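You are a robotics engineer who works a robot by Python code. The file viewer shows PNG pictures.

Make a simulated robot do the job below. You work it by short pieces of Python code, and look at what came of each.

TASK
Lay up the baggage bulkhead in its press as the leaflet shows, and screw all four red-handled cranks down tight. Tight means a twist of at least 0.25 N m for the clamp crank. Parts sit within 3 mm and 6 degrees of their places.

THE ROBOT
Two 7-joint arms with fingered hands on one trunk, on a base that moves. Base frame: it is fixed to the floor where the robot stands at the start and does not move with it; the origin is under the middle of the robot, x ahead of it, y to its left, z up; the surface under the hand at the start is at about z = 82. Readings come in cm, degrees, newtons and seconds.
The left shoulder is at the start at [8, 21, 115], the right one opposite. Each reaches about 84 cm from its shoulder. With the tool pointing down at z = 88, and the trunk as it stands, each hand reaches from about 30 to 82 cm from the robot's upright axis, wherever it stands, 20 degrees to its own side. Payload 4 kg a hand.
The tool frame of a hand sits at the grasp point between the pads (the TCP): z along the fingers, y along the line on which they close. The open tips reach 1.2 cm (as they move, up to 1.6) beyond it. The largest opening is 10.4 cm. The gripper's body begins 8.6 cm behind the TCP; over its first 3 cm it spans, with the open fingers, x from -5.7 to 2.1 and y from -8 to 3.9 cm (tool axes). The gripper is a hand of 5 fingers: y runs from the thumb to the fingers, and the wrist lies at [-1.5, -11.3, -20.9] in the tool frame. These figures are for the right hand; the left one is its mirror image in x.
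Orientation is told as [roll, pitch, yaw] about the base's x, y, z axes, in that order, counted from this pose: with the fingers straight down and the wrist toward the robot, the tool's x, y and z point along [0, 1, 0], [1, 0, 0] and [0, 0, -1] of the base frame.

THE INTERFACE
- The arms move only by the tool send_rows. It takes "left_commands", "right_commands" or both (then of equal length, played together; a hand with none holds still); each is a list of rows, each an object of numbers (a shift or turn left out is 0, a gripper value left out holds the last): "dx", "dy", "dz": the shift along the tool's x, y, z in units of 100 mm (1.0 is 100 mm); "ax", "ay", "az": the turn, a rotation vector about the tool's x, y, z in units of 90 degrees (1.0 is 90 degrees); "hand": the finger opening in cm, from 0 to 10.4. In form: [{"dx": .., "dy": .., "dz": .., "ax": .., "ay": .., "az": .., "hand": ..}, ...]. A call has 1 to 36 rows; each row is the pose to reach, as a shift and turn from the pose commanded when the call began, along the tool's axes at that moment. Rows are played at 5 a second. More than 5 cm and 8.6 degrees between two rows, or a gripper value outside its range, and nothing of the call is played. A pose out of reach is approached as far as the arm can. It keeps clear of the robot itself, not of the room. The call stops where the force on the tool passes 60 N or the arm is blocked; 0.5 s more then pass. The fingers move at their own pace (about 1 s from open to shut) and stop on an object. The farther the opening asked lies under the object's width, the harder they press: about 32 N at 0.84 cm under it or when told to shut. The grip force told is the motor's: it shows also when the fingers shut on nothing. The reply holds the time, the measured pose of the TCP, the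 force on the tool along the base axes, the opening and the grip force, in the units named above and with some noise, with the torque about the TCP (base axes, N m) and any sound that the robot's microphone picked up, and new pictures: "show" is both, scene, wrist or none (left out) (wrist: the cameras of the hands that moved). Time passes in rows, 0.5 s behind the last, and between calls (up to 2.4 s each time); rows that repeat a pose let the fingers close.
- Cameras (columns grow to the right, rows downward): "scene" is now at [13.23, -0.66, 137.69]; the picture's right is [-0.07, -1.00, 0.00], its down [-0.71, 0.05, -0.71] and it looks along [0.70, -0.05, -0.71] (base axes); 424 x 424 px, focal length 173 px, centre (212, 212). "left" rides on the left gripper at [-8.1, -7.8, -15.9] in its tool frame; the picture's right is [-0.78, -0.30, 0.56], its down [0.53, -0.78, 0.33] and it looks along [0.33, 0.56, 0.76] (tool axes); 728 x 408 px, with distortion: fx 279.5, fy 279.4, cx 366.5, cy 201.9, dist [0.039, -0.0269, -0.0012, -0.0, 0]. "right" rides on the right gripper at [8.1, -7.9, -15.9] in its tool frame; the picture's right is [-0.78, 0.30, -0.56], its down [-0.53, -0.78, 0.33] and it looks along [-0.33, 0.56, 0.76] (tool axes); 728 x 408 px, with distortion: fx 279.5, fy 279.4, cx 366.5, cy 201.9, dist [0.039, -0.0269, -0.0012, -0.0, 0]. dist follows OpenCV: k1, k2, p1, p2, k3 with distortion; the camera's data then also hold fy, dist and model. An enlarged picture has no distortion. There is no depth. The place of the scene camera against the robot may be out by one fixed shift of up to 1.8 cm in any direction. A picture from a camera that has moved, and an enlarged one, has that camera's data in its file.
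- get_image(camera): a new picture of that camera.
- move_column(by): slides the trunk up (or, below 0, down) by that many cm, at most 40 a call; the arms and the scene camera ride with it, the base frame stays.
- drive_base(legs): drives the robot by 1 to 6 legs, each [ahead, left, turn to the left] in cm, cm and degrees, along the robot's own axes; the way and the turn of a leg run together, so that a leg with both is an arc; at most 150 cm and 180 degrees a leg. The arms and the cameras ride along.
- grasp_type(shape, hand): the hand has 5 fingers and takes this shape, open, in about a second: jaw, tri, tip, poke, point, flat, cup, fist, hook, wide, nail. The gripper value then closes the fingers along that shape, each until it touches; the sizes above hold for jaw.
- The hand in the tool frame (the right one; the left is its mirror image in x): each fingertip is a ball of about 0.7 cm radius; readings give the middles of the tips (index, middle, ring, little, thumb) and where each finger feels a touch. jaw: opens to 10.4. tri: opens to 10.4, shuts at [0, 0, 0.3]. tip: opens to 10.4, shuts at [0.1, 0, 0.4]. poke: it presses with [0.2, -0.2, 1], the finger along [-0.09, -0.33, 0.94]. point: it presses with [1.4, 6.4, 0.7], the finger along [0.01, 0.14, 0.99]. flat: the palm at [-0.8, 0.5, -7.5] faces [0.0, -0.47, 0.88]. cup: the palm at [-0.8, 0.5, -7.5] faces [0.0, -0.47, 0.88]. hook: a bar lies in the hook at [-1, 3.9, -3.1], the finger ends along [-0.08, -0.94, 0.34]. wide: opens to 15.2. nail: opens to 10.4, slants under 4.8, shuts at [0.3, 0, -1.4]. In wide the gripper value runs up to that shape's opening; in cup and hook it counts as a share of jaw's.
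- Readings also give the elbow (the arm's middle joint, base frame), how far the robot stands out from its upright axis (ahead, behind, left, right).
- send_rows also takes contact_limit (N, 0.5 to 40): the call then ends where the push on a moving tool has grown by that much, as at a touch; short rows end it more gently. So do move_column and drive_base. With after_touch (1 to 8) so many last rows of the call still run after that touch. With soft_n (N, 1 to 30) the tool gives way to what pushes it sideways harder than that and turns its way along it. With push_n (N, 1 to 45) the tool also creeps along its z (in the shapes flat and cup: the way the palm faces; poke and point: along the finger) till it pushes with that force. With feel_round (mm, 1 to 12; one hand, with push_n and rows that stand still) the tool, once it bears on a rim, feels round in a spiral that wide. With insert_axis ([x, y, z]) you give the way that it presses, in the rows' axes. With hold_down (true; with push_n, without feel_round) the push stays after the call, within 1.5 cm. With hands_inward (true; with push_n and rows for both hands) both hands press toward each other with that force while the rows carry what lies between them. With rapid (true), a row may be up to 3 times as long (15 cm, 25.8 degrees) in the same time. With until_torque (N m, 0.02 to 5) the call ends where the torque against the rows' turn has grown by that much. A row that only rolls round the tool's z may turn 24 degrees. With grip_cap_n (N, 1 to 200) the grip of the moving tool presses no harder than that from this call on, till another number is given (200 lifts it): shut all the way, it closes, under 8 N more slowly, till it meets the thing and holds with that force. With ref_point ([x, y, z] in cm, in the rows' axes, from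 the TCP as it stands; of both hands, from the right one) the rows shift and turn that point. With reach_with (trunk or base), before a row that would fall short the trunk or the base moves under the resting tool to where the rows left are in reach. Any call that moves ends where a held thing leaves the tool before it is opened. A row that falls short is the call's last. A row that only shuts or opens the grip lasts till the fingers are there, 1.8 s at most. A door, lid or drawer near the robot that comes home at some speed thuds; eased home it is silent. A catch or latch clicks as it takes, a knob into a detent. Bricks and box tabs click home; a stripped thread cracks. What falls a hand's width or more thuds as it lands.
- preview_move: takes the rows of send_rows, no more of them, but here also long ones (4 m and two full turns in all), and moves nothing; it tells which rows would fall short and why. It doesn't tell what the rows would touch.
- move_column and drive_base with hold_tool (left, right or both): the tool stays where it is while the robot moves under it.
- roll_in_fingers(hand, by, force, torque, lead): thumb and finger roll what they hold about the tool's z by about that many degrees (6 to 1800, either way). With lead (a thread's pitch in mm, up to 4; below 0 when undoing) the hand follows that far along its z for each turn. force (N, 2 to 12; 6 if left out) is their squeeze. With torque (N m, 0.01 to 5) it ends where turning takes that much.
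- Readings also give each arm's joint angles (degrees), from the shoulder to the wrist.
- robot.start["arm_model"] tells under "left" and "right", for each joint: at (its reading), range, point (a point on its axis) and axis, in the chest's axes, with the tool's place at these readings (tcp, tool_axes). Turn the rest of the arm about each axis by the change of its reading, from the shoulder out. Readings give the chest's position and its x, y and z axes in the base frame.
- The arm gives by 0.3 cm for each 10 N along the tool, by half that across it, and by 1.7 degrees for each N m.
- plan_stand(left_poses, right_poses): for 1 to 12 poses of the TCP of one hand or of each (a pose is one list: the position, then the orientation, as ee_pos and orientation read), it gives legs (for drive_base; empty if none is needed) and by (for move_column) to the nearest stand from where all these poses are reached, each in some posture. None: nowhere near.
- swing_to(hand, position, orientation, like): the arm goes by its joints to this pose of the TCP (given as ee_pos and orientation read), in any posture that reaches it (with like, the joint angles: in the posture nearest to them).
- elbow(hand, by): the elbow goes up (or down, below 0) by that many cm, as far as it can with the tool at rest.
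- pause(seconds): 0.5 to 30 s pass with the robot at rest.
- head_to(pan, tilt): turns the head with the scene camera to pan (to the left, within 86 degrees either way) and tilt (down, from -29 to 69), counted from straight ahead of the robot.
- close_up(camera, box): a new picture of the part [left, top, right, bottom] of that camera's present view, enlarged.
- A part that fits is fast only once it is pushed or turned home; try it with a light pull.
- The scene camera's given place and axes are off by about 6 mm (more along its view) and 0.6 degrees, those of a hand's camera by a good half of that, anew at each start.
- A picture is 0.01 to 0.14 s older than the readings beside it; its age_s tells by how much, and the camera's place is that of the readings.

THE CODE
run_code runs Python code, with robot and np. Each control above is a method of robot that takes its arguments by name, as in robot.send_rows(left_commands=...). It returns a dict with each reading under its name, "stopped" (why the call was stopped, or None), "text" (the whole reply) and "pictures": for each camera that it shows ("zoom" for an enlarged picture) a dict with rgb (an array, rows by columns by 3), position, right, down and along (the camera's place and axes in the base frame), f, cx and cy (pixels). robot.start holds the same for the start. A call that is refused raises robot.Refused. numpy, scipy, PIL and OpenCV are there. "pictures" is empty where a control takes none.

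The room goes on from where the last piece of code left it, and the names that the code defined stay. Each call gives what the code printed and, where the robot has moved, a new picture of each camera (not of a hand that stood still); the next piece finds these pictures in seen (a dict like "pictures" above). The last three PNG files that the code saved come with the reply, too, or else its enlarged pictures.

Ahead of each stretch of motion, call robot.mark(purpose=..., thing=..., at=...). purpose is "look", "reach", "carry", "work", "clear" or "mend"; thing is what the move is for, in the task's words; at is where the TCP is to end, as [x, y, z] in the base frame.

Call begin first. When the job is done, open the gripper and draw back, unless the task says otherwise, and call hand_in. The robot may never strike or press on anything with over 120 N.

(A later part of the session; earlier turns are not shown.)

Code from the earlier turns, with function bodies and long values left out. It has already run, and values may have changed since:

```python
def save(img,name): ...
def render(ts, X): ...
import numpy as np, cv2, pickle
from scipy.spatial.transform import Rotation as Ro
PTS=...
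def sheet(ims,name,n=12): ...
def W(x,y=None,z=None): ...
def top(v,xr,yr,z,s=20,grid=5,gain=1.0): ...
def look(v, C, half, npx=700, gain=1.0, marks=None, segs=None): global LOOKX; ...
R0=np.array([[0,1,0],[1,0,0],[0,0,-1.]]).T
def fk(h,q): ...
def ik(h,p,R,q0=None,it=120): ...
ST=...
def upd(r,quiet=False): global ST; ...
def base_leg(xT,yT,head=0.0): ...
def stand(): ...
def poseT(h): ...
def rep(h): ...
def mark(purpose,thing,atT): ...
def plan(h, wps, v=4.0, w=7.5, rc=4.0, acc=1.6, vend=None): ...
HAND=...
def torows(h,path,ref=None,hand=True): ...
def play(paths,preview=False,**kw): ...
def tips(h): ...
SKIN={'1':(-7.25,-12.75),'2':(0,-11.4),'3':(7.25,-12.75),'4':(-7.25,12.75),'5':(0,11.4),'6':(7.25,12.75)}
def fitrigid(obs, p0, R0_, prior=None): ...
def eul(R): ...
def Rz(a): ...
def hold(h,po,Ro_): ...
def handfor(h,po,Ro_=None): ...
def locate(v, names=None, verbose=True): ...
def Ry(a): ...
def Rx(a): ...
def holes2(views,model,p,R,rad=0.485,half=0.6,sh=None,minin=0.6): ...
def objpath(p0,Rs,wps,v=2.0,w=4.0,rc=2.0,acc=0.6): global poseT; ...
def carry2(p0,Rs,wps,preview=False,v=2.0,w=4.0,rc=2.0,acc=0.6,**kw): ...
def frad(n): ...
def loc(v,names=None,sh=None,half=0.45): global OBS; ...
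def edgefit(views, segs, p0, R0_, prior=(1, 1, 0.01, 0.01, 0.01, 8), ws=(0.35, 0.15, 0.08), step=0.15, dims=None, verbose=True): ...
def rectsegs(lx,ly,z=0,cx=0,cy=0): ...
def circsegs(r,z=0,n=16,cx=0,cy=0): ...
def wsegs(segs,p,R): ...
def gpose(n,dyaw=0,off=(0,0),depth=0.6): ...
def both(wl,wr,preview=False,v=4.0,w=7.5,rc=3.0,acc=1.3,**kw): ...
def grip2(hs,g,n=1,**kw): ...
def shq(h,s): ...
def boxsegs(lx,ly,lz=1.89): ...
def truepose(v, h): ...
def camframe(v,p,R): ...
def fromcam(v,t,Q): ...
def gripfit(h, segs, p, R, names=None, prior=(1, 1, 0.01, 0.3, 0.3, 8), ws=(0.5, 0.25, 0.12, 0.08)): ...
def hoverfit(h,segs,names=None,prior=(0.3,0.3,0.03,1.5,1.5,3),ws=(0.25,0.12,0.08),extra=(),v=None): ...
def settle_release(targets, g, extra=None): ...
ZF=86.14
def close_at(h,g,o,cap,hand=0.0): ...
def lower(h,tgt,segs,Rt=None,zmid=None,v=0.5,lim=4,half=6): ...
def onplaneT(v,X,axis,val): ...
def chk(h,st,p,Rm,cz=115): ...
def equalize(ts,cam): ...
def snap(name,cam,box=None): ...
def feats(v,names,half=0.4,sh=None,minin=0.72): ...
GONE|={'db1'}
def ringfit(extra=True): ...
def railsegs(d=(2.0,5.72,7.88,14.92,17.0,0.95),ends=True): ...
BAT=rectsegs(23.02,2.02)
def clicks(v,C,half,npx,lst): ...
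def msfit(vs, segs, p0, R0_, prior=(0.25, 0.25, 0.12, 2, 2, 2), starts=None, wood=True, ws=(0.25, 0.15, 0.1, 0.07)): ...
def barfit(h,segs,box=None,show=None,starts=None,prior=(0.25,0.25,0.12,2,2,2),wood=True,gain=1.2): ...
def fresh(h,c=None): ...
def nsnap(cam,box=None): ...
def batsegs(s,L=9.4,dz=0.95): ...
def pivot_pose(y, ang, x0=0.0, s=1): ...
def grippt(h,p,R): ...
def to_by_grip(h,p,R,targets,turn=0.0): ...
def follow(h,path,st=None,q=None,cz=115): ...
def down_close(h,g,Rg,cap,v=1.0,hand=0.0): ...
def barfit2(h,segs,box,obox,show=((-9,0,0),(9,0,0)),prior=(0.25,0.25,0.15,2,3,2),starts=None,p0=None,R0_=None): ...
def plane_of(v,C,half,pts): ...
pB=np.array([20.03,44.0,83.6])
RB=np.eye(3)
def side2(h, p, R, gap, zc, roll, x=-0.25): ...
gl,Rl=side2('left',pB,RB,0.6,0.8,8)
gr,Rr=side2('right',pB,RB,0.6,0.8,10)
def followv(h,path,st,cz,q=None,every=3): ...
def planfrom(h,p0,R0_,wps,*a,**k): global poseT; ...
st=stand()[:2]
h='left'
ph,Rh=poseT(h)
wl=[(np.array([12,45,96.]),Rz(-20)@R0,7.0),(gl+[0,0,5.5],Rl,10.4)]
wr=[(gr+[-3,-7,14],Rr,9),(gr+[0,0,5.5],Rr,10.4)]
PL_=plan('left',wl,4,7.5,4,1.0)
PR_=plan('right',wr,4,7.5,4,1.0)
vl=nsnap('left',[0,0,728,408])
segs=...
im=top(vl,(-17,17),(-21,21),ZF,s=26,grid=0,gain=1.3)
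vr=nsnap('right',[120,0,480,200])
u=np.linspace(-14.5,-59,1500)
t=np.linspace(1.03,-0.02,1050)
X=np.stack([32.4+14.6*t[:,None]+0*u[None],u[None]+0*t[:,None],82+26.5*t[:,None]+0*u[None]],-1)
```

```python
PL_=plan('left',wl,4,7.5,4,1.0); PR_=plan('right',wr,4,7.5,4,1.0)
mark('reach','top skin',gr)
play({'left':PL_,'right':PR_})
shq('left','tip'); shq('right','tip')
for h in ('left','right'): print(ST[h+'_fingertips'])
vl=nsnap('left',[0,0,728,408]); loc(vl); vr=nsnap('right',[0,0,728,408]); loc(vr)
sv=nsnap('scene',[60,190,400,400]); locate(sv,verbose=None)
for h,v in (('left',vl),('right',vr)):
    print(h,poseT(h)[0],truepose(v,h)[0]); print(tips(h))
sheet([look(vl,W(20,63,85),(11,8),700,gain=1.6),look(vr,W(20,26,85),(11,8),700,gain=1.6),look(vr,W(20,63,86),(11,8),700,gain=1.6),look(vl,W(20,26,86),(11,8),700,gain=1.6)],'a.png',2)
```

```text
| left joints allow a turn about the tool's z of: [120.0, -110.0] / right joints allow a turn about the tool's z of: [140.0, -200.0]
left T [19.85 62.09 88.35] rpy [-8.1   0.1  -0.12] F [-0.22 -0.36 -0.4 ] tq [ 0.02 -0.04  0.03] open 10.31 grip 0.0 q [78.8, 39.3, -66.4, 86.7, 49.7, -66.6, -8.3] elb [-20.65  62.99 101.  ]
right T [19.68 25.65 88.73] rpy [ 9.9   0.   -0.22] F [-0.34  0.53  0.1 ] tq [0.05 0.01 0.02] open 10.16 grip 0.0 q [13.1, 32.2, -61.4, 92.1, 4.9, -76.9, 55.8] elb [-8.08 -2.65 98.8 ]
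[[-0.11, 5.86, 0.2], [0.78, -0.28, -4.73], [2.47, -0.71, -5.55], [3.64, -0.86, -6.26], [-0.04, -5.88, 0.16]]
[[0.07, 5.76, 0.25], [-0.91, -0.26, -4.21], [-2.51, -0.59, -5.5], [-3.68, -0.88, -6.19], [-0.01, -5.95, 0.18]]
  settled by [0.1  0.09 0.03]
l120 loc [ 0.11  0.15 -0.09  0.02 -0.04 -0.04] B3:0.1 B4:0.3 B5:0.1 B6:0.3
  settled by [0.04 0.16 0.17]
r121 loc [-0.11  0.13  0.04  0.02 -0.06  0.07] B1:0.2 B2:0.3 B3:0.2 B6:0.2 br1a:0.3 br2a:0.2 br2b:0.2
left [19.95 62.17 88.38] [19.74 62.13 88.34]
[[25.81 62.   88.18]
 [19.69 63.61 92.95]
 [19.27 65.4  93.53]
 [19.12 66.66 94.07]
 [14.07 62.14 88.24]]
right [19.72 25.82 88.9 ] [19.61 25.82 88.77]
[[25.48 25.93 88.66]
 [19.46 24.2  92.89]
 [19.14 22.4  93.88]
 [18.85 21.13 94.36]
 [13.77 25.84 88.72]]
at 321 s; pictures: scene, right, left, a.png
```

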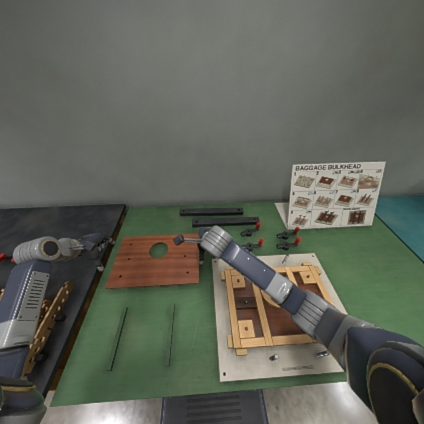

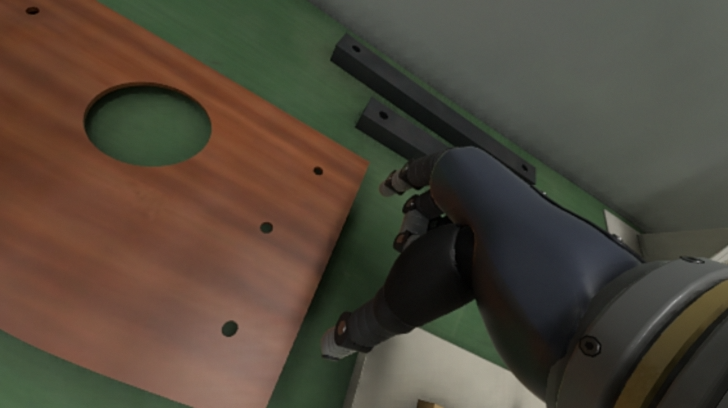

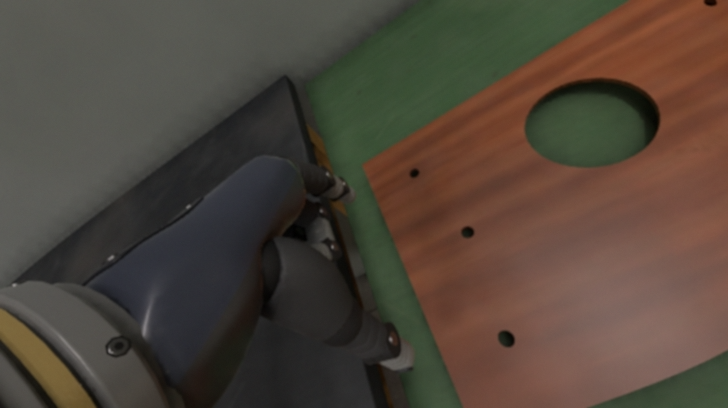

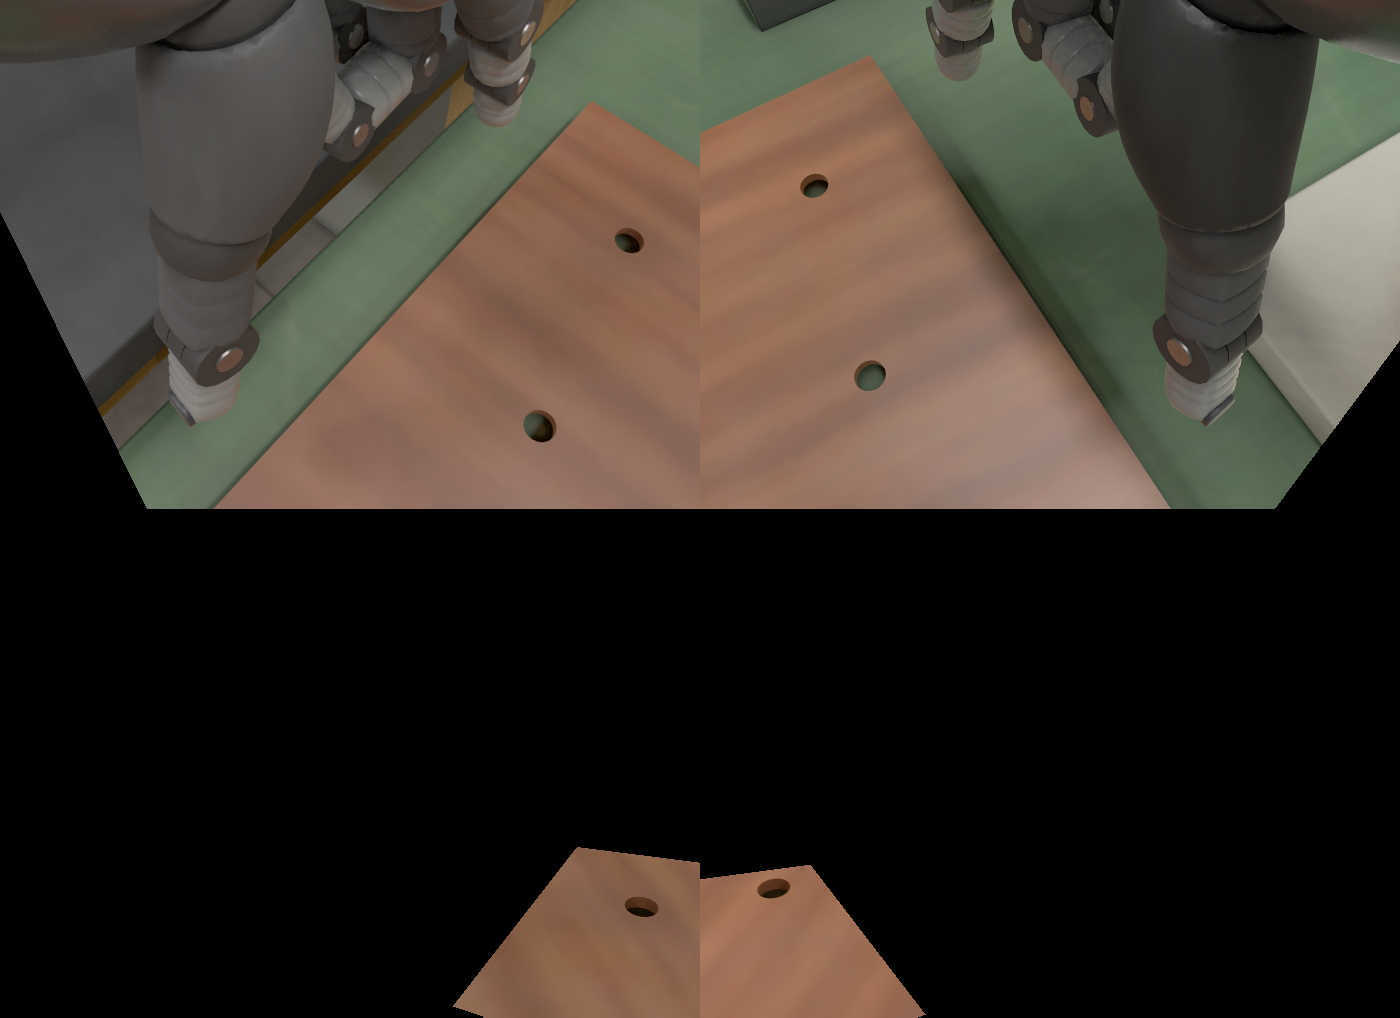

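```python
tl=np.array([19.78,62.05,82.85+0.19])+(poseT('left')[0]-truepose(vl,'left')[0])
tr_=np.array([19.78,25.95,82.85+0.21])+(poseT('right')[0]-truepose(vr,'right')[0])
mark('reach','top skin',tr_)
Rl=Rz(0.6)@Rx(-8)@R0; Rr=Rz(-0.4)@Rx(10)@R0
both([(tl,Rl,None)],[(tr_,Rr,None)],v=0.8,acc=0.4,contact_limit=3)
vl=nsnap('left',[200,0,728,408]); loc(vl); vr=nsnap('right',[0,0,500,408]); loc(vr)
for h,v in (('left',vl),('right',vr)):
    pt,Rt=truepose(v,h); print(h,poseT(h)[0],pt); print((pt+np.array(ST[h+'_fingertips'])@Rt.T)[[0,4]],ST[h+'_touch'] if h+'_touch' in ST else None)
sheet([look(vl,W(20,62,83.5),(9,7),700,gain=1.6),look(vr,W(20,26,83.5),(9,7),700,gain=1.6)],'a.png',2)
```

```text
| left joints allow a turn about the tool's z of: [100.0, -170.0] / right joints allow a turn about the tool's z of: [130.0, -160.0]
left T [19.73 62.03 83.11] rpy [-8.2   0.2   0.68] F [-0.99 -0.15 -0.3 ] tq [0.   0.02 0.01] open 9.57 grip 0.1 q [79.3, 35.0, -69.0, 80.9, 47.6, -59.4, -11.9] elb [-21.17  61.    99.67]
right T [19.91 25.82 82.98] rpy [ 9.9   0.   -0.22] F [0.41 0.   0.6 ] tq [-0.02  0.03 -0.03] open 9.16 grip 0.1 q [14.5, 27.8, -64.1, 84.9, 1.0, -67.0, 56.9] elb [-10.26  -2.53  97.99]
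  settled by [ 0.08  0.04 -0.03]
l123 loc [ 0.06 -0.04 -0.06 -0.04 -0.04 -0.05] B4:0.3 B5:0.1 B6:0.3
  settled by [-0.02 -0.02  0.14]
r124 loc [-0.16  0.11 -0.06  0.01  0.01  0.09] scBL:0.3 B1:0.2 B2:0.1 B3:0.1 br1a:0.3 br2a:0.2 br2b:0.3
left [19.81 62.08 83.08] [19.8  61.98 83.12]
[[25.66 61.9  82.92]
 [13.92 61.86 82.99]] [[-0.85, 0.75, 0.4], [0.92, 0.79, 0.44], None, None, [-0.09, -1.12, 0.26]]
right [19.88 25.8  83.12] [19.71 25.9  83.06]
[[25.65 25.92 82.88]
 [13.76 25.97 82.89]] [[0.97, 0.94, 0.41], [-0.94, 0.93, 0.44], None, None, [0.04, -1.02, 0.34]]
at 330 s; pictures: scene, right, left, a.png
```

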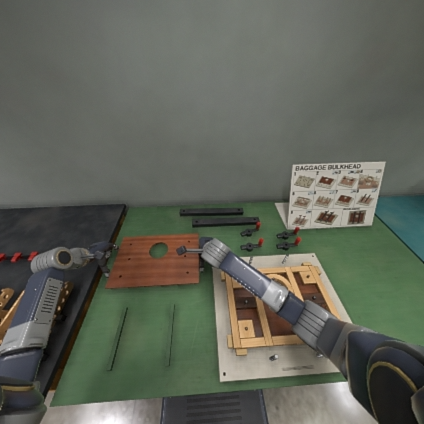

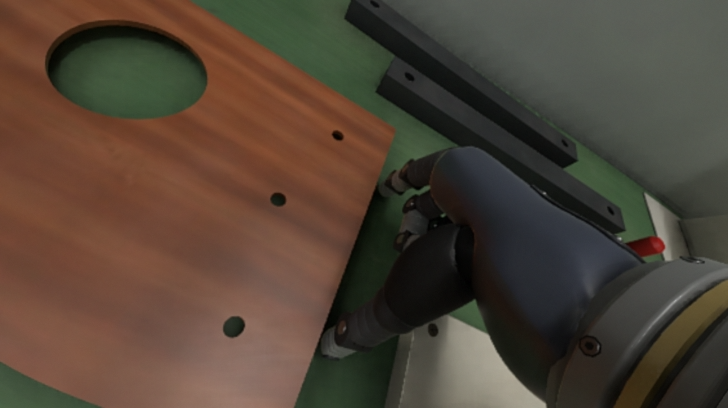

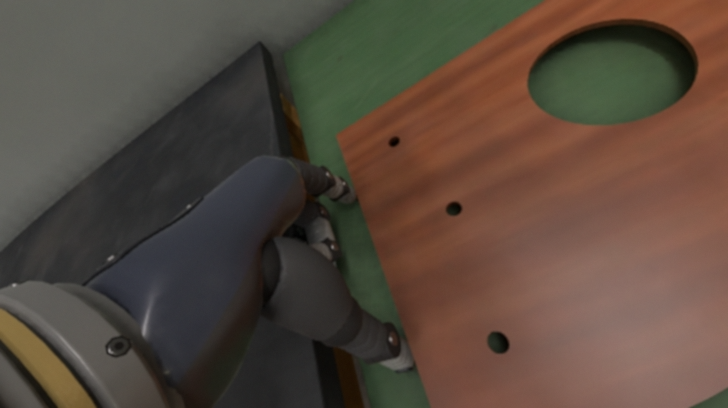

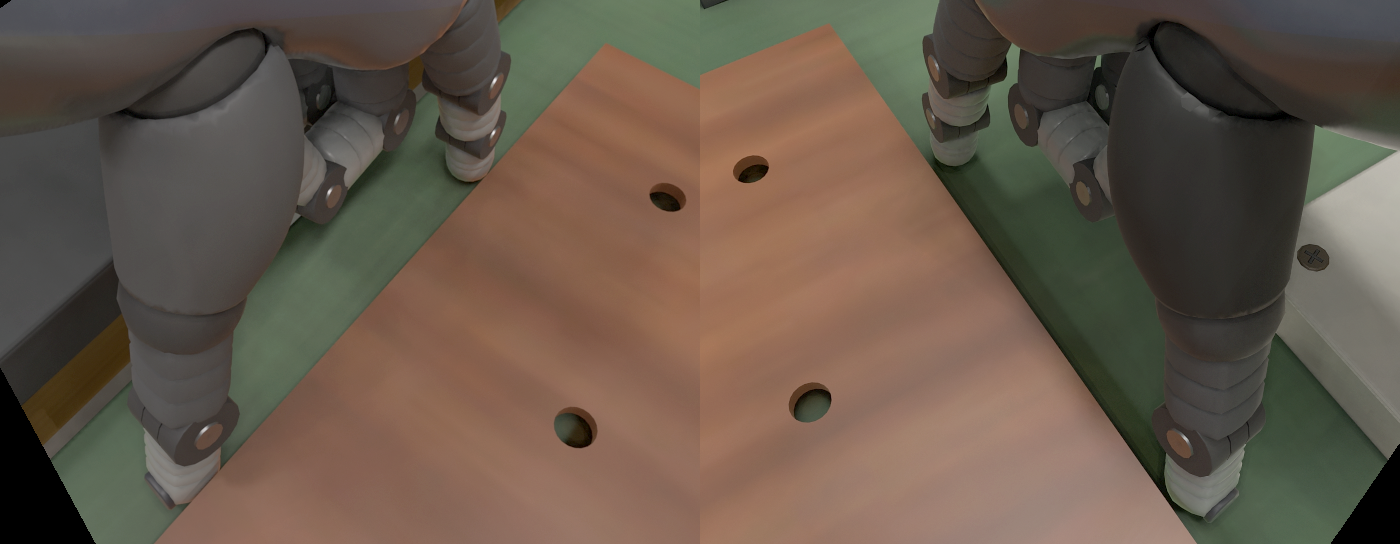

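```python
mark('reach','top skin',poseT('right')[0]+[0,0.4,-0.1])
P={}
for h,dz in (('left',-0.17),('right',-0.1)):
    p_,R_=poseT(h); P[h]=[(p_+[0,0,dz],R_,None)]*8
r=play(P,push_n=7,hands_inward=True)
vl=nsnap('left',[200,0,728,408]); vr=nsnap('right',[0,0,500,408]); 
GONE|={'B1','B2','B3','B4','B5','B6'}
sh=[]; ob=holes2([vl,vr],SKIN,pB,RB,sh=sh,half=0.6,rad=0.475); pk,Rk,e=fitrigid(ob,pB,RB); print(pk,eul(Rk),e.ravel())
for h,v in (('left',vl),('right',vr)):
    print(tips(h)[[0,4]],ST[h+'_fingertips'][0],ST[h+'_fingertips'][4],r.get(h+'_touch'))
sheet([look(vl,W(20,62,83.5),(9,7),700,gain=1.6),look(vr,W(20,26,83.5),(9,7),700,gain=1.6)],'a.png',2)
```

```text
| left joints allow a turn about the tool's z of: [110.0, -180.0] / right joints allow a turn about the tool's z of: [120.0, -150.0]
left T [19.86 61.54 83.13] rpy [-7.9   0.    0.78] F [0.58 7.98 1.1 ] tq [-0.06 -0.18 -0.13] open 8.79 grip 0.1 q [79.4, 34.0, -69.3, 81.7, 46.1, -59.2, -11.2] elb [-21.25  60.88  99.71]
right T [20.16 26.42 82.92] rpy [10.   -0.1  -0.62] F [ 0.78 -9.29  0.3 ] tq [ 0.06 -0.04  0.11] open 9.0 grip 0.0 q [12.5, 28.4, -63.4, 83.8, 0.4, -67.0, 58.7] elb [-9.71 -1.89 98.08]
  settled by [-0.1  -0.02 -0.04]
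  settled by [-0.14  0.04  0.23]
[20.14 43.95 83.78] [0.03 1.27 0.56] [ 1.16 -0.42  0.13 -0.92 -0.02  0.07 -0.04  0.28 -0.51 -0.23 -0.84 -0.12]
[[24.85 61.54 82.75]
 [13.74 61.43 83.08]] [-0.02, 5.09, 0.35] [0.0, -6.02, 0.0] [[-0.4, 5.07, -0.09], None, None, None, [-0.48, -6.04, -0.4]]
[[25.21 26.43 82.85]
 [13.98 26.29 83.04]] [-0.04, 5.19, 0.32] [-0.23, -6.04, 0.05] [[0.59, 5.21, -0.28], None, None, None, [0.4, -6.04, -0.42]]
at 339 s; pictures: scene, right, left, a.png
```

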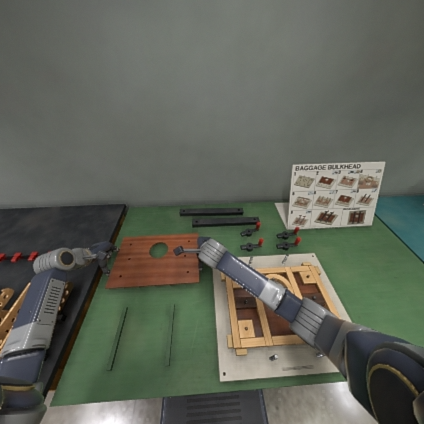

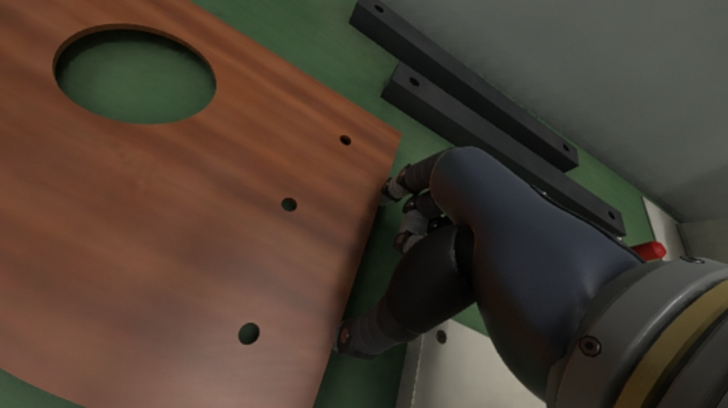

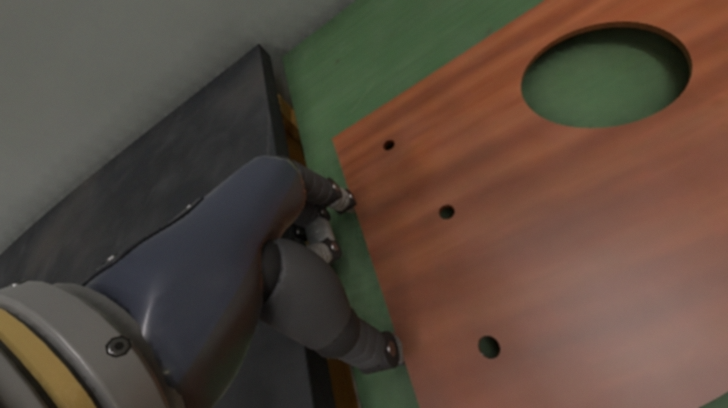

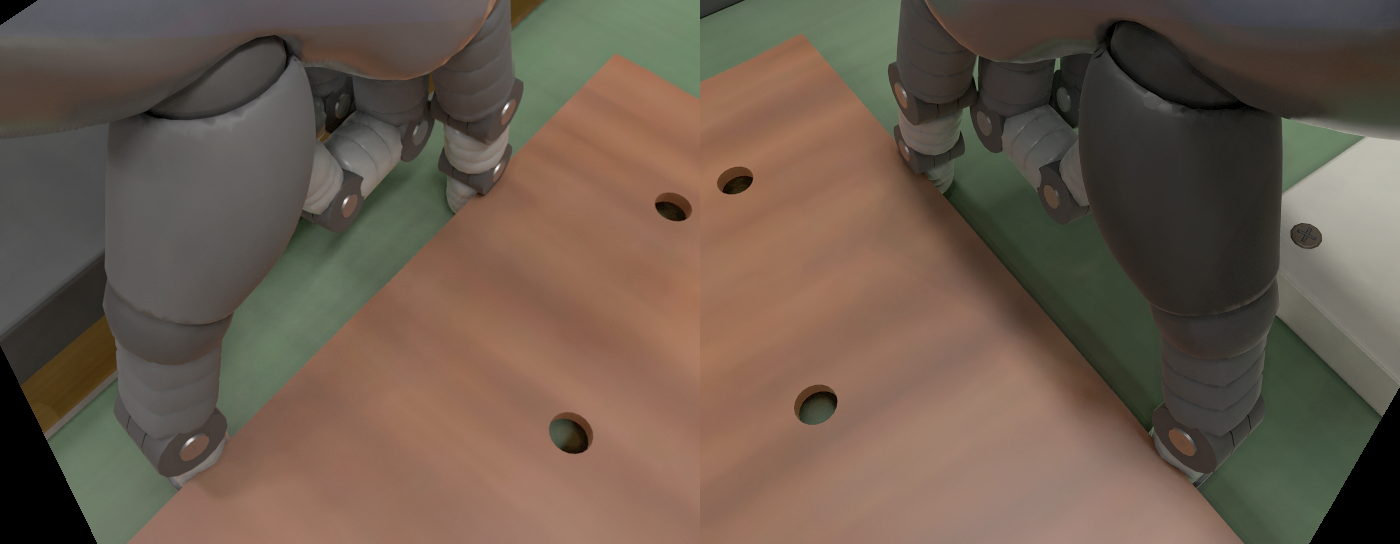

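```python
st=stand()[:2]; cz=ST['chest position'][2]; print(st,cz)
for h in ('left','right'): hold(h,pk,Rk)
for S2 in [(-47,2),(-50,-4),(-52,0)]:
    d2=np.r_[np.array(S2)-st,0]; print(S2)
    op=objpath(pk,Rk,[(pk+[0,0,5],Rk),(np.array([0,0,94.])-d2,np.eye(3))],2.5,4,3,0.5)
    for h in ('left','right'):
        q=followv(h,[handfor(h,p,R)+(None,) for p,R in op],st,cz,every=5)
        followv(h,[handfor(h,np.array([0,0,z]),np.eye(3))+(None,) for z in (94,92,90,88,86.5)],S2,cz,q,every=2)
```

```text
[-30.74  23.39] 124.83
(-47, 2)
left worst 0.02 [ 60.  28. -76. 114.  18. -81.  31.] [[-21, 61, 100], [-21, 61, 100], [-20, 58, 98], [-18, 57, 98], [-18, 57, 98]]
left worst 0.00 [ 75.  17. -89. 106.  11. -67.  23.] [[-34, 36, 98], [-37, 34, 97], [-39, 32, 96]]
right worst 0.02 [ 59.  17. -60. 114.  19. -82.  13.] [[-9, -2, 98], [-10, -4, 98], [-17, -5, 96], [-20, -5, 96], [-20, -5, 96]]
right worst 0.00 [ 66.   4. -62. 106.  13. -70.   0.] [[-36, -27, 96], [-39, -23, 95], [-40, -21, 95]]
(-50, -4)
left worst 0.01 [ 64.  34. -72. 107.  28. -76.  23.] [[-21, 61, 100], [-21, 62, 100], [-18, 60, 100], [-17, 60, 100]]
left worst 0.00 [ 71.  24. -79. 100.  23. -64.  16.] [[-37, 32, 100], [-39, 31, 98], [-40, 29, 97]]
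right worst 0.02 [ 43.  25. -60. 108.  15. -81.  29.] [[-9, -2, 98], [-10, -4, 99], [-14, -7, 97], [-15, -7, 97]]
right worst 0.00 [ 50.  14. -64. 100.   9. -67.  22.] [[-35, -34, 97], [-37, -33, 96], [-39, -31, 96]]
(-52, 0)
left worst 0.01 [ 53.  37. -70. 104.  25. -76.  31.] [[-21, 61, 100], [-20, 62, 101], [-17, 60, 100], [-14, 59, 100], [-14, 59, 100]]
left worst 0.00 [ 59.  28. -77.  96.  19. -64.  26.] [[-35, 36, 100], [-37, 35, 99], [-39, 34, 98]]
right worst 0.02 [ 47.  28. -57. 104.  21. -78.  23.] [[-9, -2, 98], [-9, -4, 99], [-14, -7, 98], [-15, -8, 98], [-15, -8, 98]]
right worst 0.00 [ 52.  19. -61.  96.  16. -66.  17.] [[-36, -32, 98], [-38, -30, 97], [-40, -29, 96]]
at 339 s; pictures: none, as the robot has not moved
```

```python
mark('carry','top skin',poseT('right')[0]+[0,0,10])
r=upd(robot.move_column(by=10)); rep('left'); rep('right')
def skinlook(p0,R0_,half=0.8,sc=None):
    vl=nsnap('left',[200,0,728,408]); vr=nsnap('right',[0,0,500,408]); vs=[vl,vr]
    if sc: 
        sv=nsnap('scene',sc); locate(sv,verbose=None); vs.append(sv)
    loc(vl); loc(vr)
    sh=[]; ob=holes2(vs,SKIN,p0,R0_,sh=sh,half=half,rad=0.475); p,R,e=fitrigid(ob,p0,R0_); print('skin',p,eul(R),e.ravel())
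    for h in ('left','right'): print(h,tips(h)[[0,4]].ravel(),ST[h+'_fingertips'][0],ST[h+'_fingertips'][4],ST.get(h+'_touch'))
    return p,R,vs,sh
pk2,Rk2,vs,sh=skinlook(pk+[0,0,10],Rk)
sheet([look(vs[0],W(pk2+[0,18,0]),(9,7),700,gain=1.6),look(vs[1],W(pk2+[0,-18,0]),(9,7),700,gain=1.6)],'a.png',2)
```

```text
left T [19.91 61.36 92.83] rpy [-7.9   0.2   0.88] F [-0.64  8.71 -0.4 ] tq [-0.    0.02 -0.02] open 9.22 grip 0.1 q [79.3, 33.8, -69.2, 81.5, 46.0, -59.2, -11.2] elb [-21.18  60.81 109.49]
right T [20.1  26.45 92.87] rpy [ 9.8  -0.2  -0.72] F [ 0.78 -7.23 -0.7 ] tq [-0.01 -0.01 -0.06] open 8.52 grip 0.1 q [12.2, 28.4, -63.4, 83.6, 0.0, -67.2, 59.0] elb [ -9.36  -1.8  107.81]
  settled by [0.04 0.1  0.13]
  settled by [0.09 0.14 0.1 ]
l127 loc [0. 0. 0. 0. 0. 0.] 
r128 loc [-0.15  0.12  0.04  0.06  0.06  0.03] br2a:0.2
skin [19.72 43.95 93.52] [ 0.11 -2.99  0.21] [-0.45  0.78 -0.12 -0.05  0.25  0.    0.42 -0.13 -0.43  1.26  1.3  -0.04]
left [26.   61.55 92.83 14.51 61.58 92.8 ] [0.01, 6.06, 0.11] [0.24, -5.43, 0.15] [[-0.52, 5.88, -0.3], None, None, None, [-0.46, -5.36, -0.32]]
right [25.44 26.67 92.57 14.63 26.56 92.88] [0.06, 5.25, 0.44] [-0.09, -5.56, 0.05] [[0.6, 5.03, -0.18], None, None, None, [0.41, -5.38, -0.24]]
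at 347 s; pictures: scene, right, left, a.png
```

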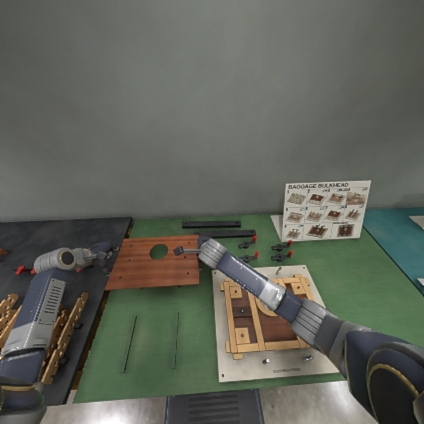

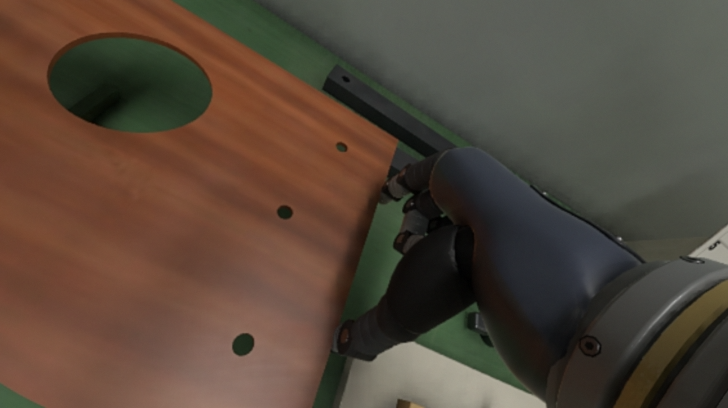

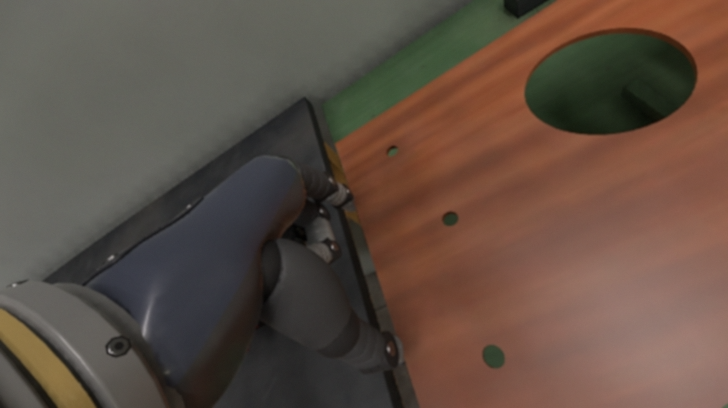

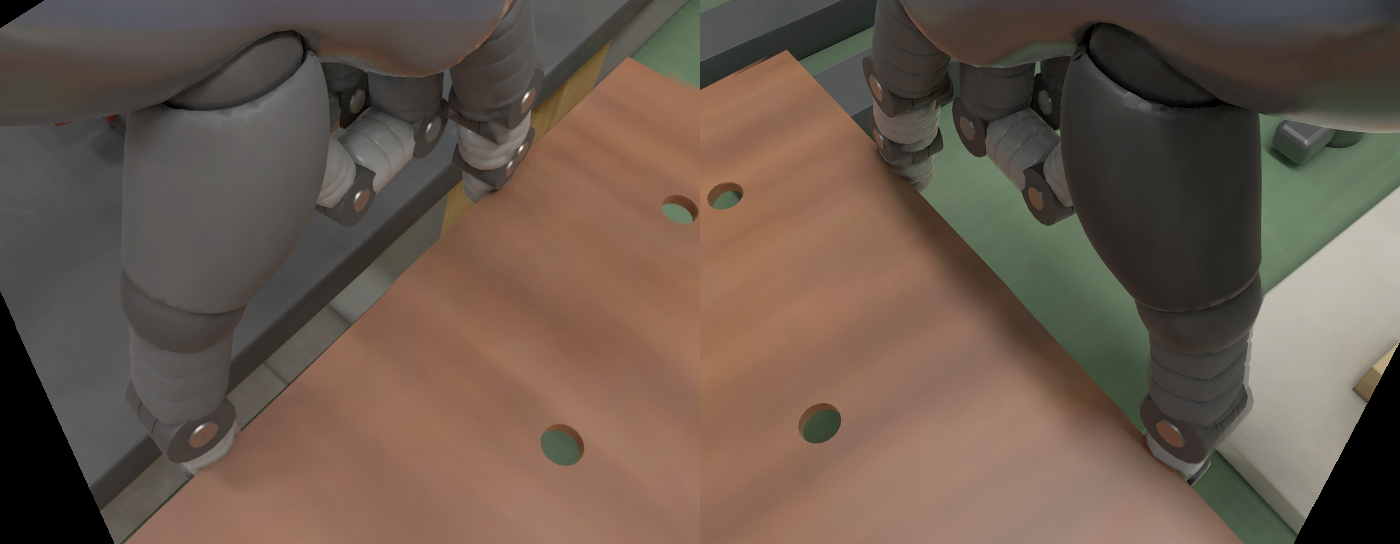

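```python
st=stand()
S2=st[:2]-np.array([19.9,43.95])
mark('carry','top skin',[0,-17.5,86.3])
pl0=poseT('left')[0]; pr0=poseT('right')[0]
r=upd(robot.drive_base(legs=[base_leg(S2[0],S2[1],st[2]-0.3)])); print(stand()); rep('left'); rep('right')
dd=(poseT('left')[0]+poseT('right')[0]-pl0-pr0)/2
def skinlook(p0,R0_,half=0.8,sc=None,names=None):
    vl=nsnap('left',[200,0,728,408]); vr=nsnap('right',[0,0,500,408]); vs=[vl,vr]
    if sc: 
        sv=nsnap('scene',sc); locate(sv,verbose=None); vs.append(sv)
    loc(vl,names); loc(vr,names)
    sh=[]; ob=holes2(vs,SKIN,p0,R0_,sh=sh,half=half,rad=0.475); p,R,e=fitrigid(ob,p0,R0_); print('skin',p,eul(R),e.ravel())
    for h in ('left','right'): print(h,tips(h)[[0,4]].ravel(),ST[h+'_fingertips'][0],ST[h+'_fingertips'][4],ST.get(h+'_touch'))
    return p,R,vs,sh
NOPIN=[n for n in PTS if n[0] not in 'pq_']
pk3,Rk3,vs,sh=skinlook(pk2+dd,Rz(0),sc=[60,190,300,350],names=NOPIN)
sheet(sh,'b.png',9)
sheet([look(vs[0],W(pk3+[0,18,0]),(9,7),700,gain=1.6),look(vs[1],W(pk3+[0,-18,0]),(9,7),700,gain=1.6)],'a.png',2)
```

```text
[-49.86 -21.19  -0.92]
left T [ 0.61 16.33 92.95] rpy [-7.7   0.1   0.68] F [-0.13  8.73 -0.9 ] tq [-0.    0.01  0.07] open 8.52 grip 0.1 q [79.4, 33.8, -69.2, 81.7, 45.6, -59.2, -10.9] elb [-40.21  16.15 109.72]
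right T [  0.5  -18.72  92.93] rpy [ 9.8  -0.3  -1.32] F [-0.26 -8.83 -1.5 ] tq [0.   0.02 0.06] open 8.51 grip 0.1 q [12.4, 28.4, -63.4, 83.7, 0.1, -67.1, 58.6] elb [-29.48 -46.63 107.96]
  settled by [0.08 0.32 0.04]
  settled by [0.09 0.37 0.01]
l129 loc [ 0.13 -0.1  -0.03  0.11  0.14 -0.12] scBL:0.3 ck1:2.6 ck2:1.1 br1a:0.5 br2a:0.5 br2b:1.1
r130 loc [-0.01  0.03 -0.04  0.06 -0.02  0.02] ck1:0.6 ck2:0.6 ck3:0.3 ck4:0.2
skin [-0.11 -1.   93.1 ] [-0.76  2.04  0.61] [-0.06  0.99 -0.07  0.69 -0.22 -0.02 -0.3   0.1  -0.09 -0.44  0.25 -0.13  0.16  0.04  0.16 -0.03  0.14 -0.35  0.24 -0.1 ]
left [ 5.69 16.59 92.53 -4.86 16.69 92.9 ] [-0.04, 5.0, 0.44] [0.11, -5.55, 0.11] [[-0.52, 4.97, 0.39], None, None, None, [-0.5, -5.51, 0.22]]
right [  5.62 -18.31  92.56  -4.97 -18.49  92.86] [0.05, 5.03, 0.41] [-0.25, -5.56, 0.03] [[0.61, 5.04, 0.26], None, None, None, [0.32, -5.64, -0.18]]
at 371 s; pictures: scene, right, left, b.png, a.png
```

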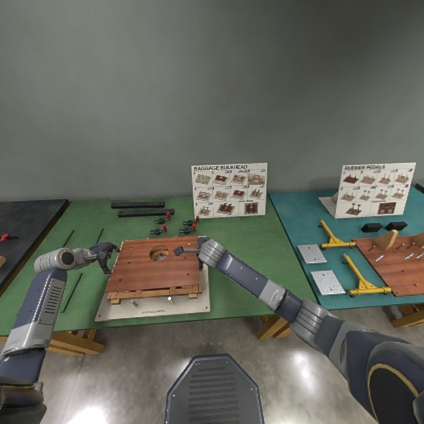

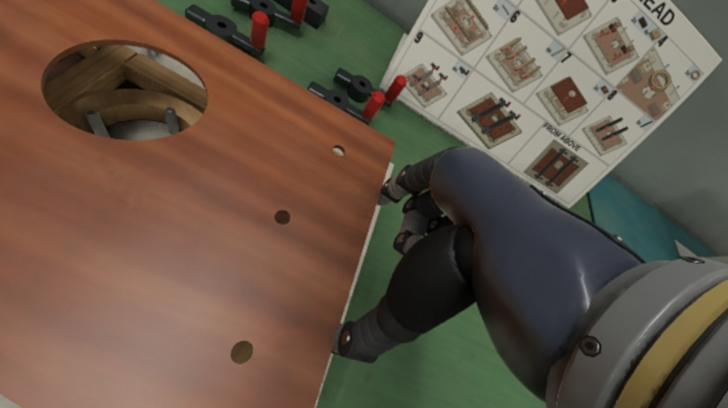

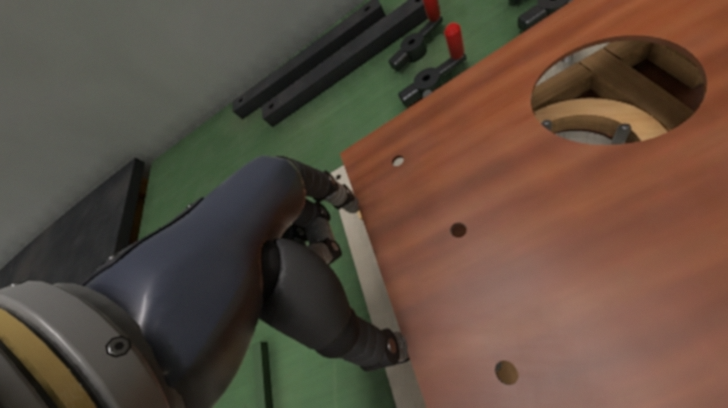

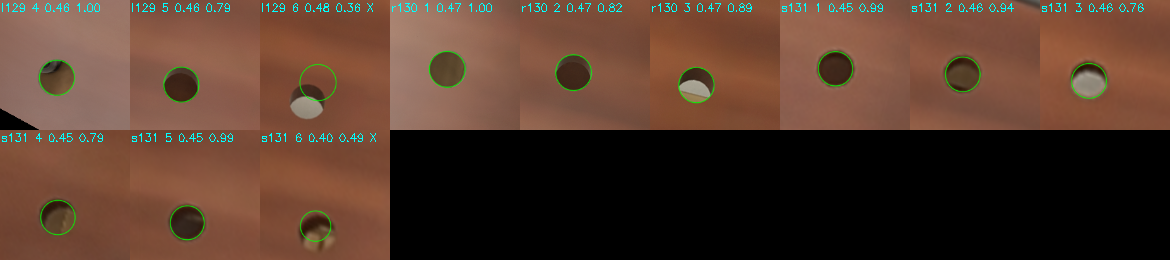

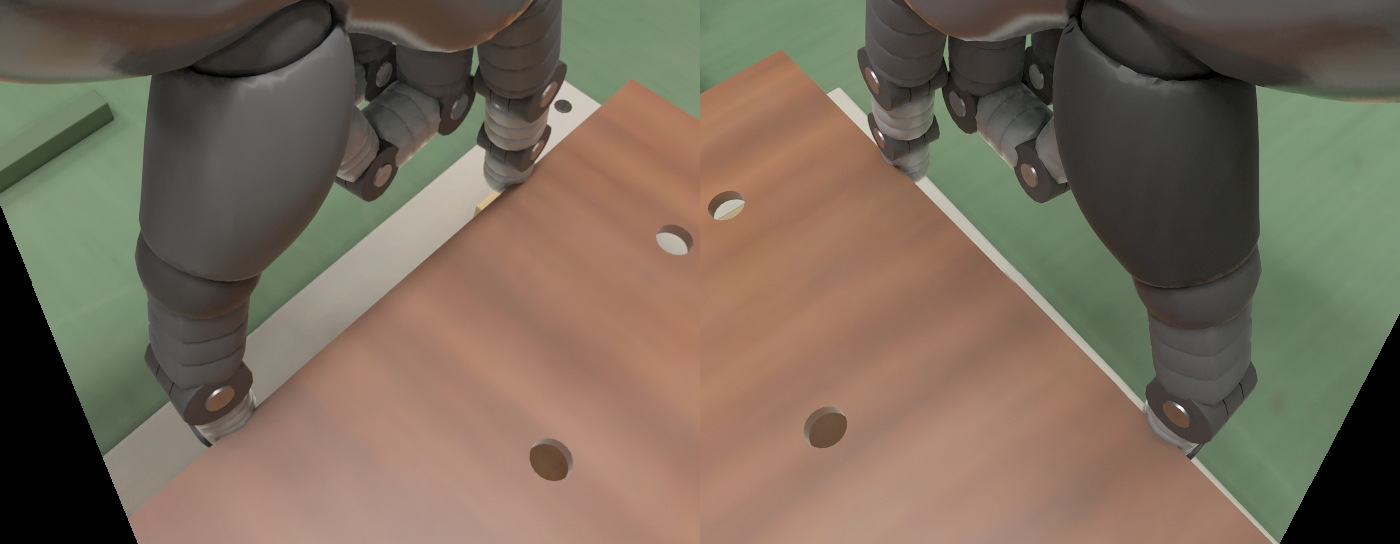

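```python
sh=[]
loc(vs[0],NOPIN+['qB','qR'],sh=sh); loc(vs[1],NOPIN+['qB','qL'],sh=sh)
ob=holes2(vs,SKIN,pk3,Rk3,sh=sh,half=0.35,rad=0.465); p,R,e=fitrigid(ob,pk3,Rk3); print('skin',p,eul(R),e.ravel())
segs=rectsegs(23,34)+circsegs(4,0,16,3.62,0)
p_,R_=edgefit(vs,segs,p,R,prior=(0.3,0.3,0.3,2,2,1),ws=(0.25,0.12,0.08))
for v in vs: edgefit([v],segs,p,R,prior=(0.3,0.3,0.03,0.2,0.2,1),ws=(0.25,0.12,0.08))
sheet(sh,'b.png',11)
save(look(vs[2],W(p),(22,14),1100,gain=1.2,segs=wsegs(segs,p_,R_)),'a.png')
```

```text
l129 loc [ 0.15 -0.1   0.    0.09  0.16 -0.12] scBL:0.4 ck1:3.0 ck2:0.7 br1a:0.5 br2a:0.4 br2b:1.0 qB:1.2 qR:1.0
r130 loc [-0.01  0.03 -0.04  0.06 -0.02  0.02] ck1:0.6 ck2:0.6 ck3:0.4 ck4:0.2 qB:0.0
skin [-0.11 -1.   93.11] [-0.76  2.03  0.61] [ 0.02  1.3  -0.08  0.73 -0.35  0.63 -0.23 -0.   -0.32  0.11 -0.08 -0.4   0.22 -0.11  0.19  0.04  0.19 -0.04  0.08 -0.27  0.25 -0.11  0.24 -0.18]
fit [-0.14 -1.01 93.13] [-0.83  1.95  0.61]  inl ['4 0 0 4 4 4 1 4 3 4 2 5 6 7 6 7 7 7 7 6', '6 6 0 0 7 7 7 7 7 6 5 7 7 4 4 8 8 6 7 7', '3 2 9 8 9 6 8 4 4 4 6 7 7 8 4 6 2 3 6 8']
fit [-0.13 -1.04 93.11] [-0.6   2.04  0.45]  inl ['5 0 0 7 6 6 7 7 7 7 6 6 5 5 8 7 7 7 7 7']
fit [-0.14 -1.03 93.1 ] [-0.7   1.79  0.75]  inl ['5 7 1 0 7 7 9 9 6 4 7 7 7 7 7 7 7 7 7 7']
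fit [-0.14 -0.97 93.16] [-1.1   1.78  0.51]  inl ['7 3 9 8 4 4 5 6 4 6 6 7 2 4 5 5 6 4 4 3']
at 371 s; pictures: b.png, a.png
```

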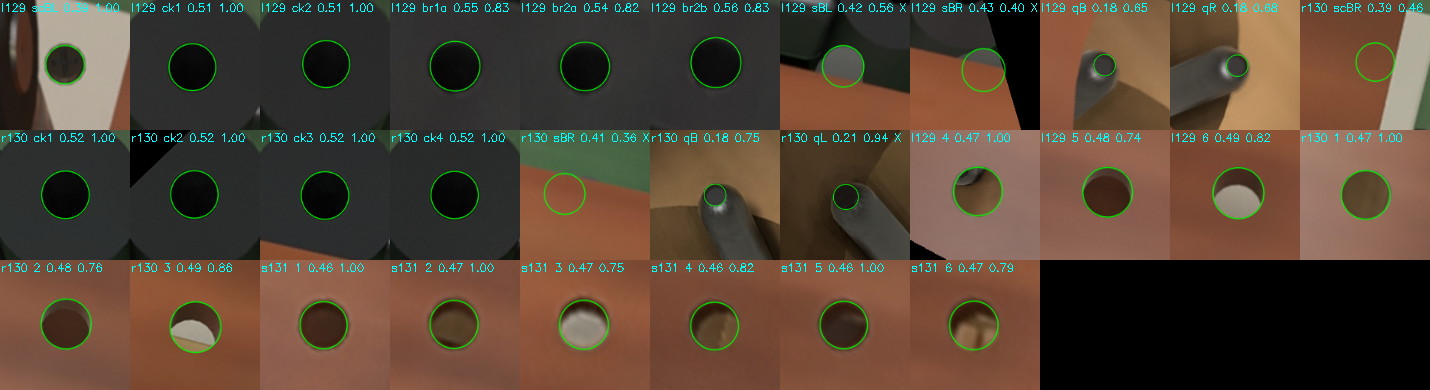

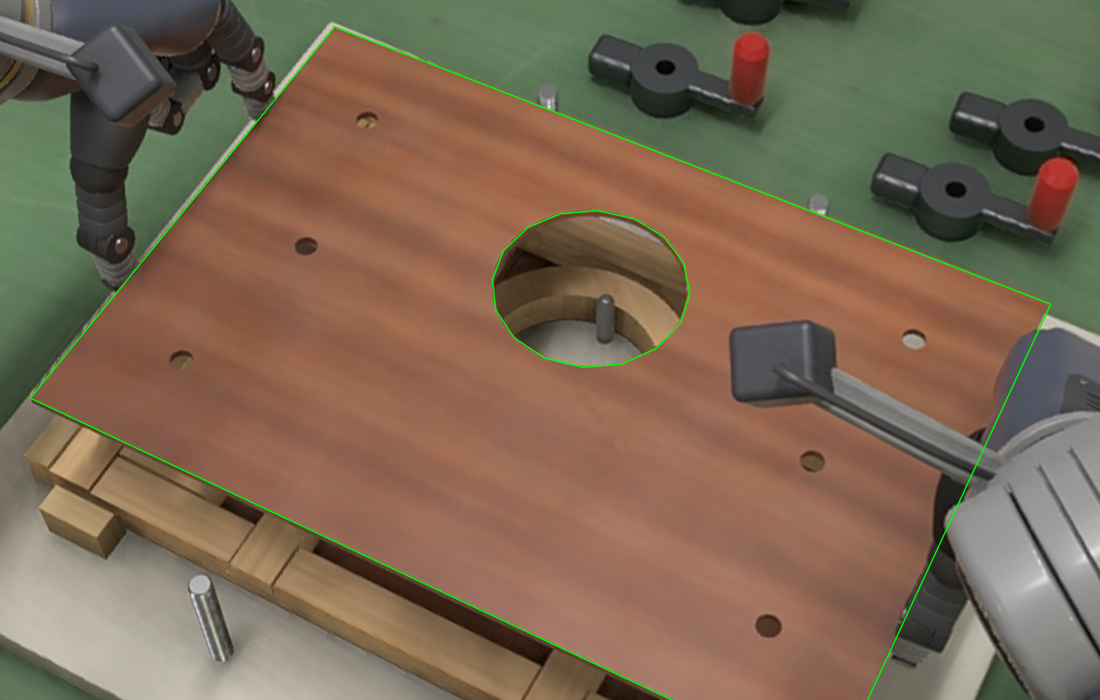

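```python
p=np.array([-0.13,-1.01,93.12]); R=Ro.from_euler('xyz',[-0.8,1.9,0.6],degrees=True).as_matrix()
mark('carry','top skin',[0,-17.5,86.6])
r=carry2(p,R,[(np.array([0,0,89.6]),np.eye(3)),(np.array([0,0,87.3]),np.eye(3))],v=1.1,rc=1.5,acc=0.45,push_n=7,hands_inward=True)
pk4,Rk4,vs,sh=skinlook(np.array([0,0,87.2]),np.eye(3),half=0.5,sc=[60,190,300,350],names=NOPIN)
segs=rectsegs(23,34)+circsegs(4,0,16,3.62,0)
p_,R_=edgefit(vs,segs,pk4,Rk4,prior=(0.3,0.3,0.3,2,2,1),ws=(0.4,0.25,0.12,0.08))
sheet(sh,'b.png',9)
sheet([look(vs[0],W(p_+[0,14,0]),(11,8),700,gain=1.6,segs=wsegs(segs,p_,R_)),look(vs[1],W(p_+[0,-14,0]),(11,8),700,gain=1.6,segs=wsegs(segs,p_,R_))],'a.png',2)
```

```text
| left joints allow a turn about the tool's z of: [80.0, -160.0] / right joints allow a turn about the tool's z of: [110.0, -50.0]
left T [ 1.12 17.64 87.44] rpy [-7.   -1.7  -0.02] F [ 0.7   6.67 -0.3 ] tq [ 0.02  0.03 -0.01] open 8.55 grip 0.0 q [78.5, 30.7, -69.0, 71.8, 48.3, -49.3, -20.8] elb [-40.24  14.73 108.79]
right T [  0.49 -17.45  87.08] rpy [10.9  -1.7  -1.72] F [-0.33 -6.89  3.  ] tq [0.02 0.17 0.15] open 8.49 grip 0.2 q [10.0, 24.7, -63.6, 74.1, -6.2, -55.6, 64.0] elb [-31.1  -45.91 107.36]
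  settled by [-0.01  0.08  0.01]
  settled by [ 0.03  0.08 -0.11]
l132 loc [ 0.08 -0.07  0.06  0.03  0.05  0.02] scBL:0.8 ck2:0.5 br1a:0.3 br2a:0.3 sBL:0.5
r133 loc [ 0.06  0.03 -0.06 -0.01  0.01  0.01] scBR:0.4 ck3:0.7 ck4:0.8
skin [-0.02  0.05 87.38] [-0.18  0.34 -0.22] [ 0.06  0.49  0.29  0.27  0.14 -0.06 -0.81 -0.05 -0.51  0.04 -0.31 -0.01  0.01 -0.1  -0.02 -0.18  0.36 -0.13  0.13 -0.31 -0.   -0.16]
left [ 6.   17.5  87.14 -4.36 17.72 87.22] [-0.15, 4.87, 0.48] [-0.01, -5.48, 0.07] [[-0.65, 4.78, 0.4], None, None, None, [-0.53, -5.46, 0.22]]
right [  5.49 -17.31  86.74  -5.11 -17.42  86.68] [0.1, 4.96, 0.39] [-0.21, -5.63, 0.09] [[0.58, 4.89, 0.21], None, None, None, [0.29, -5.94, 0.27]]
fit [-0.06  0.03 87.41] [-0.23  0.51 -0.21]  inl ['5 0 0 7 8 5 4 2 3 6 8 0 3 0 0 0 3 5 6 7', '4 8 0 0 4 8 6 4 1 2 0 6 8 6 4 3 2 4 3 4', '7 3 9 8 6 7 7 7 4 3 5 4 5 5 7 6 5 4 5 4']
at 381 s; pictures: scene, right, left, b.png, a.png
```

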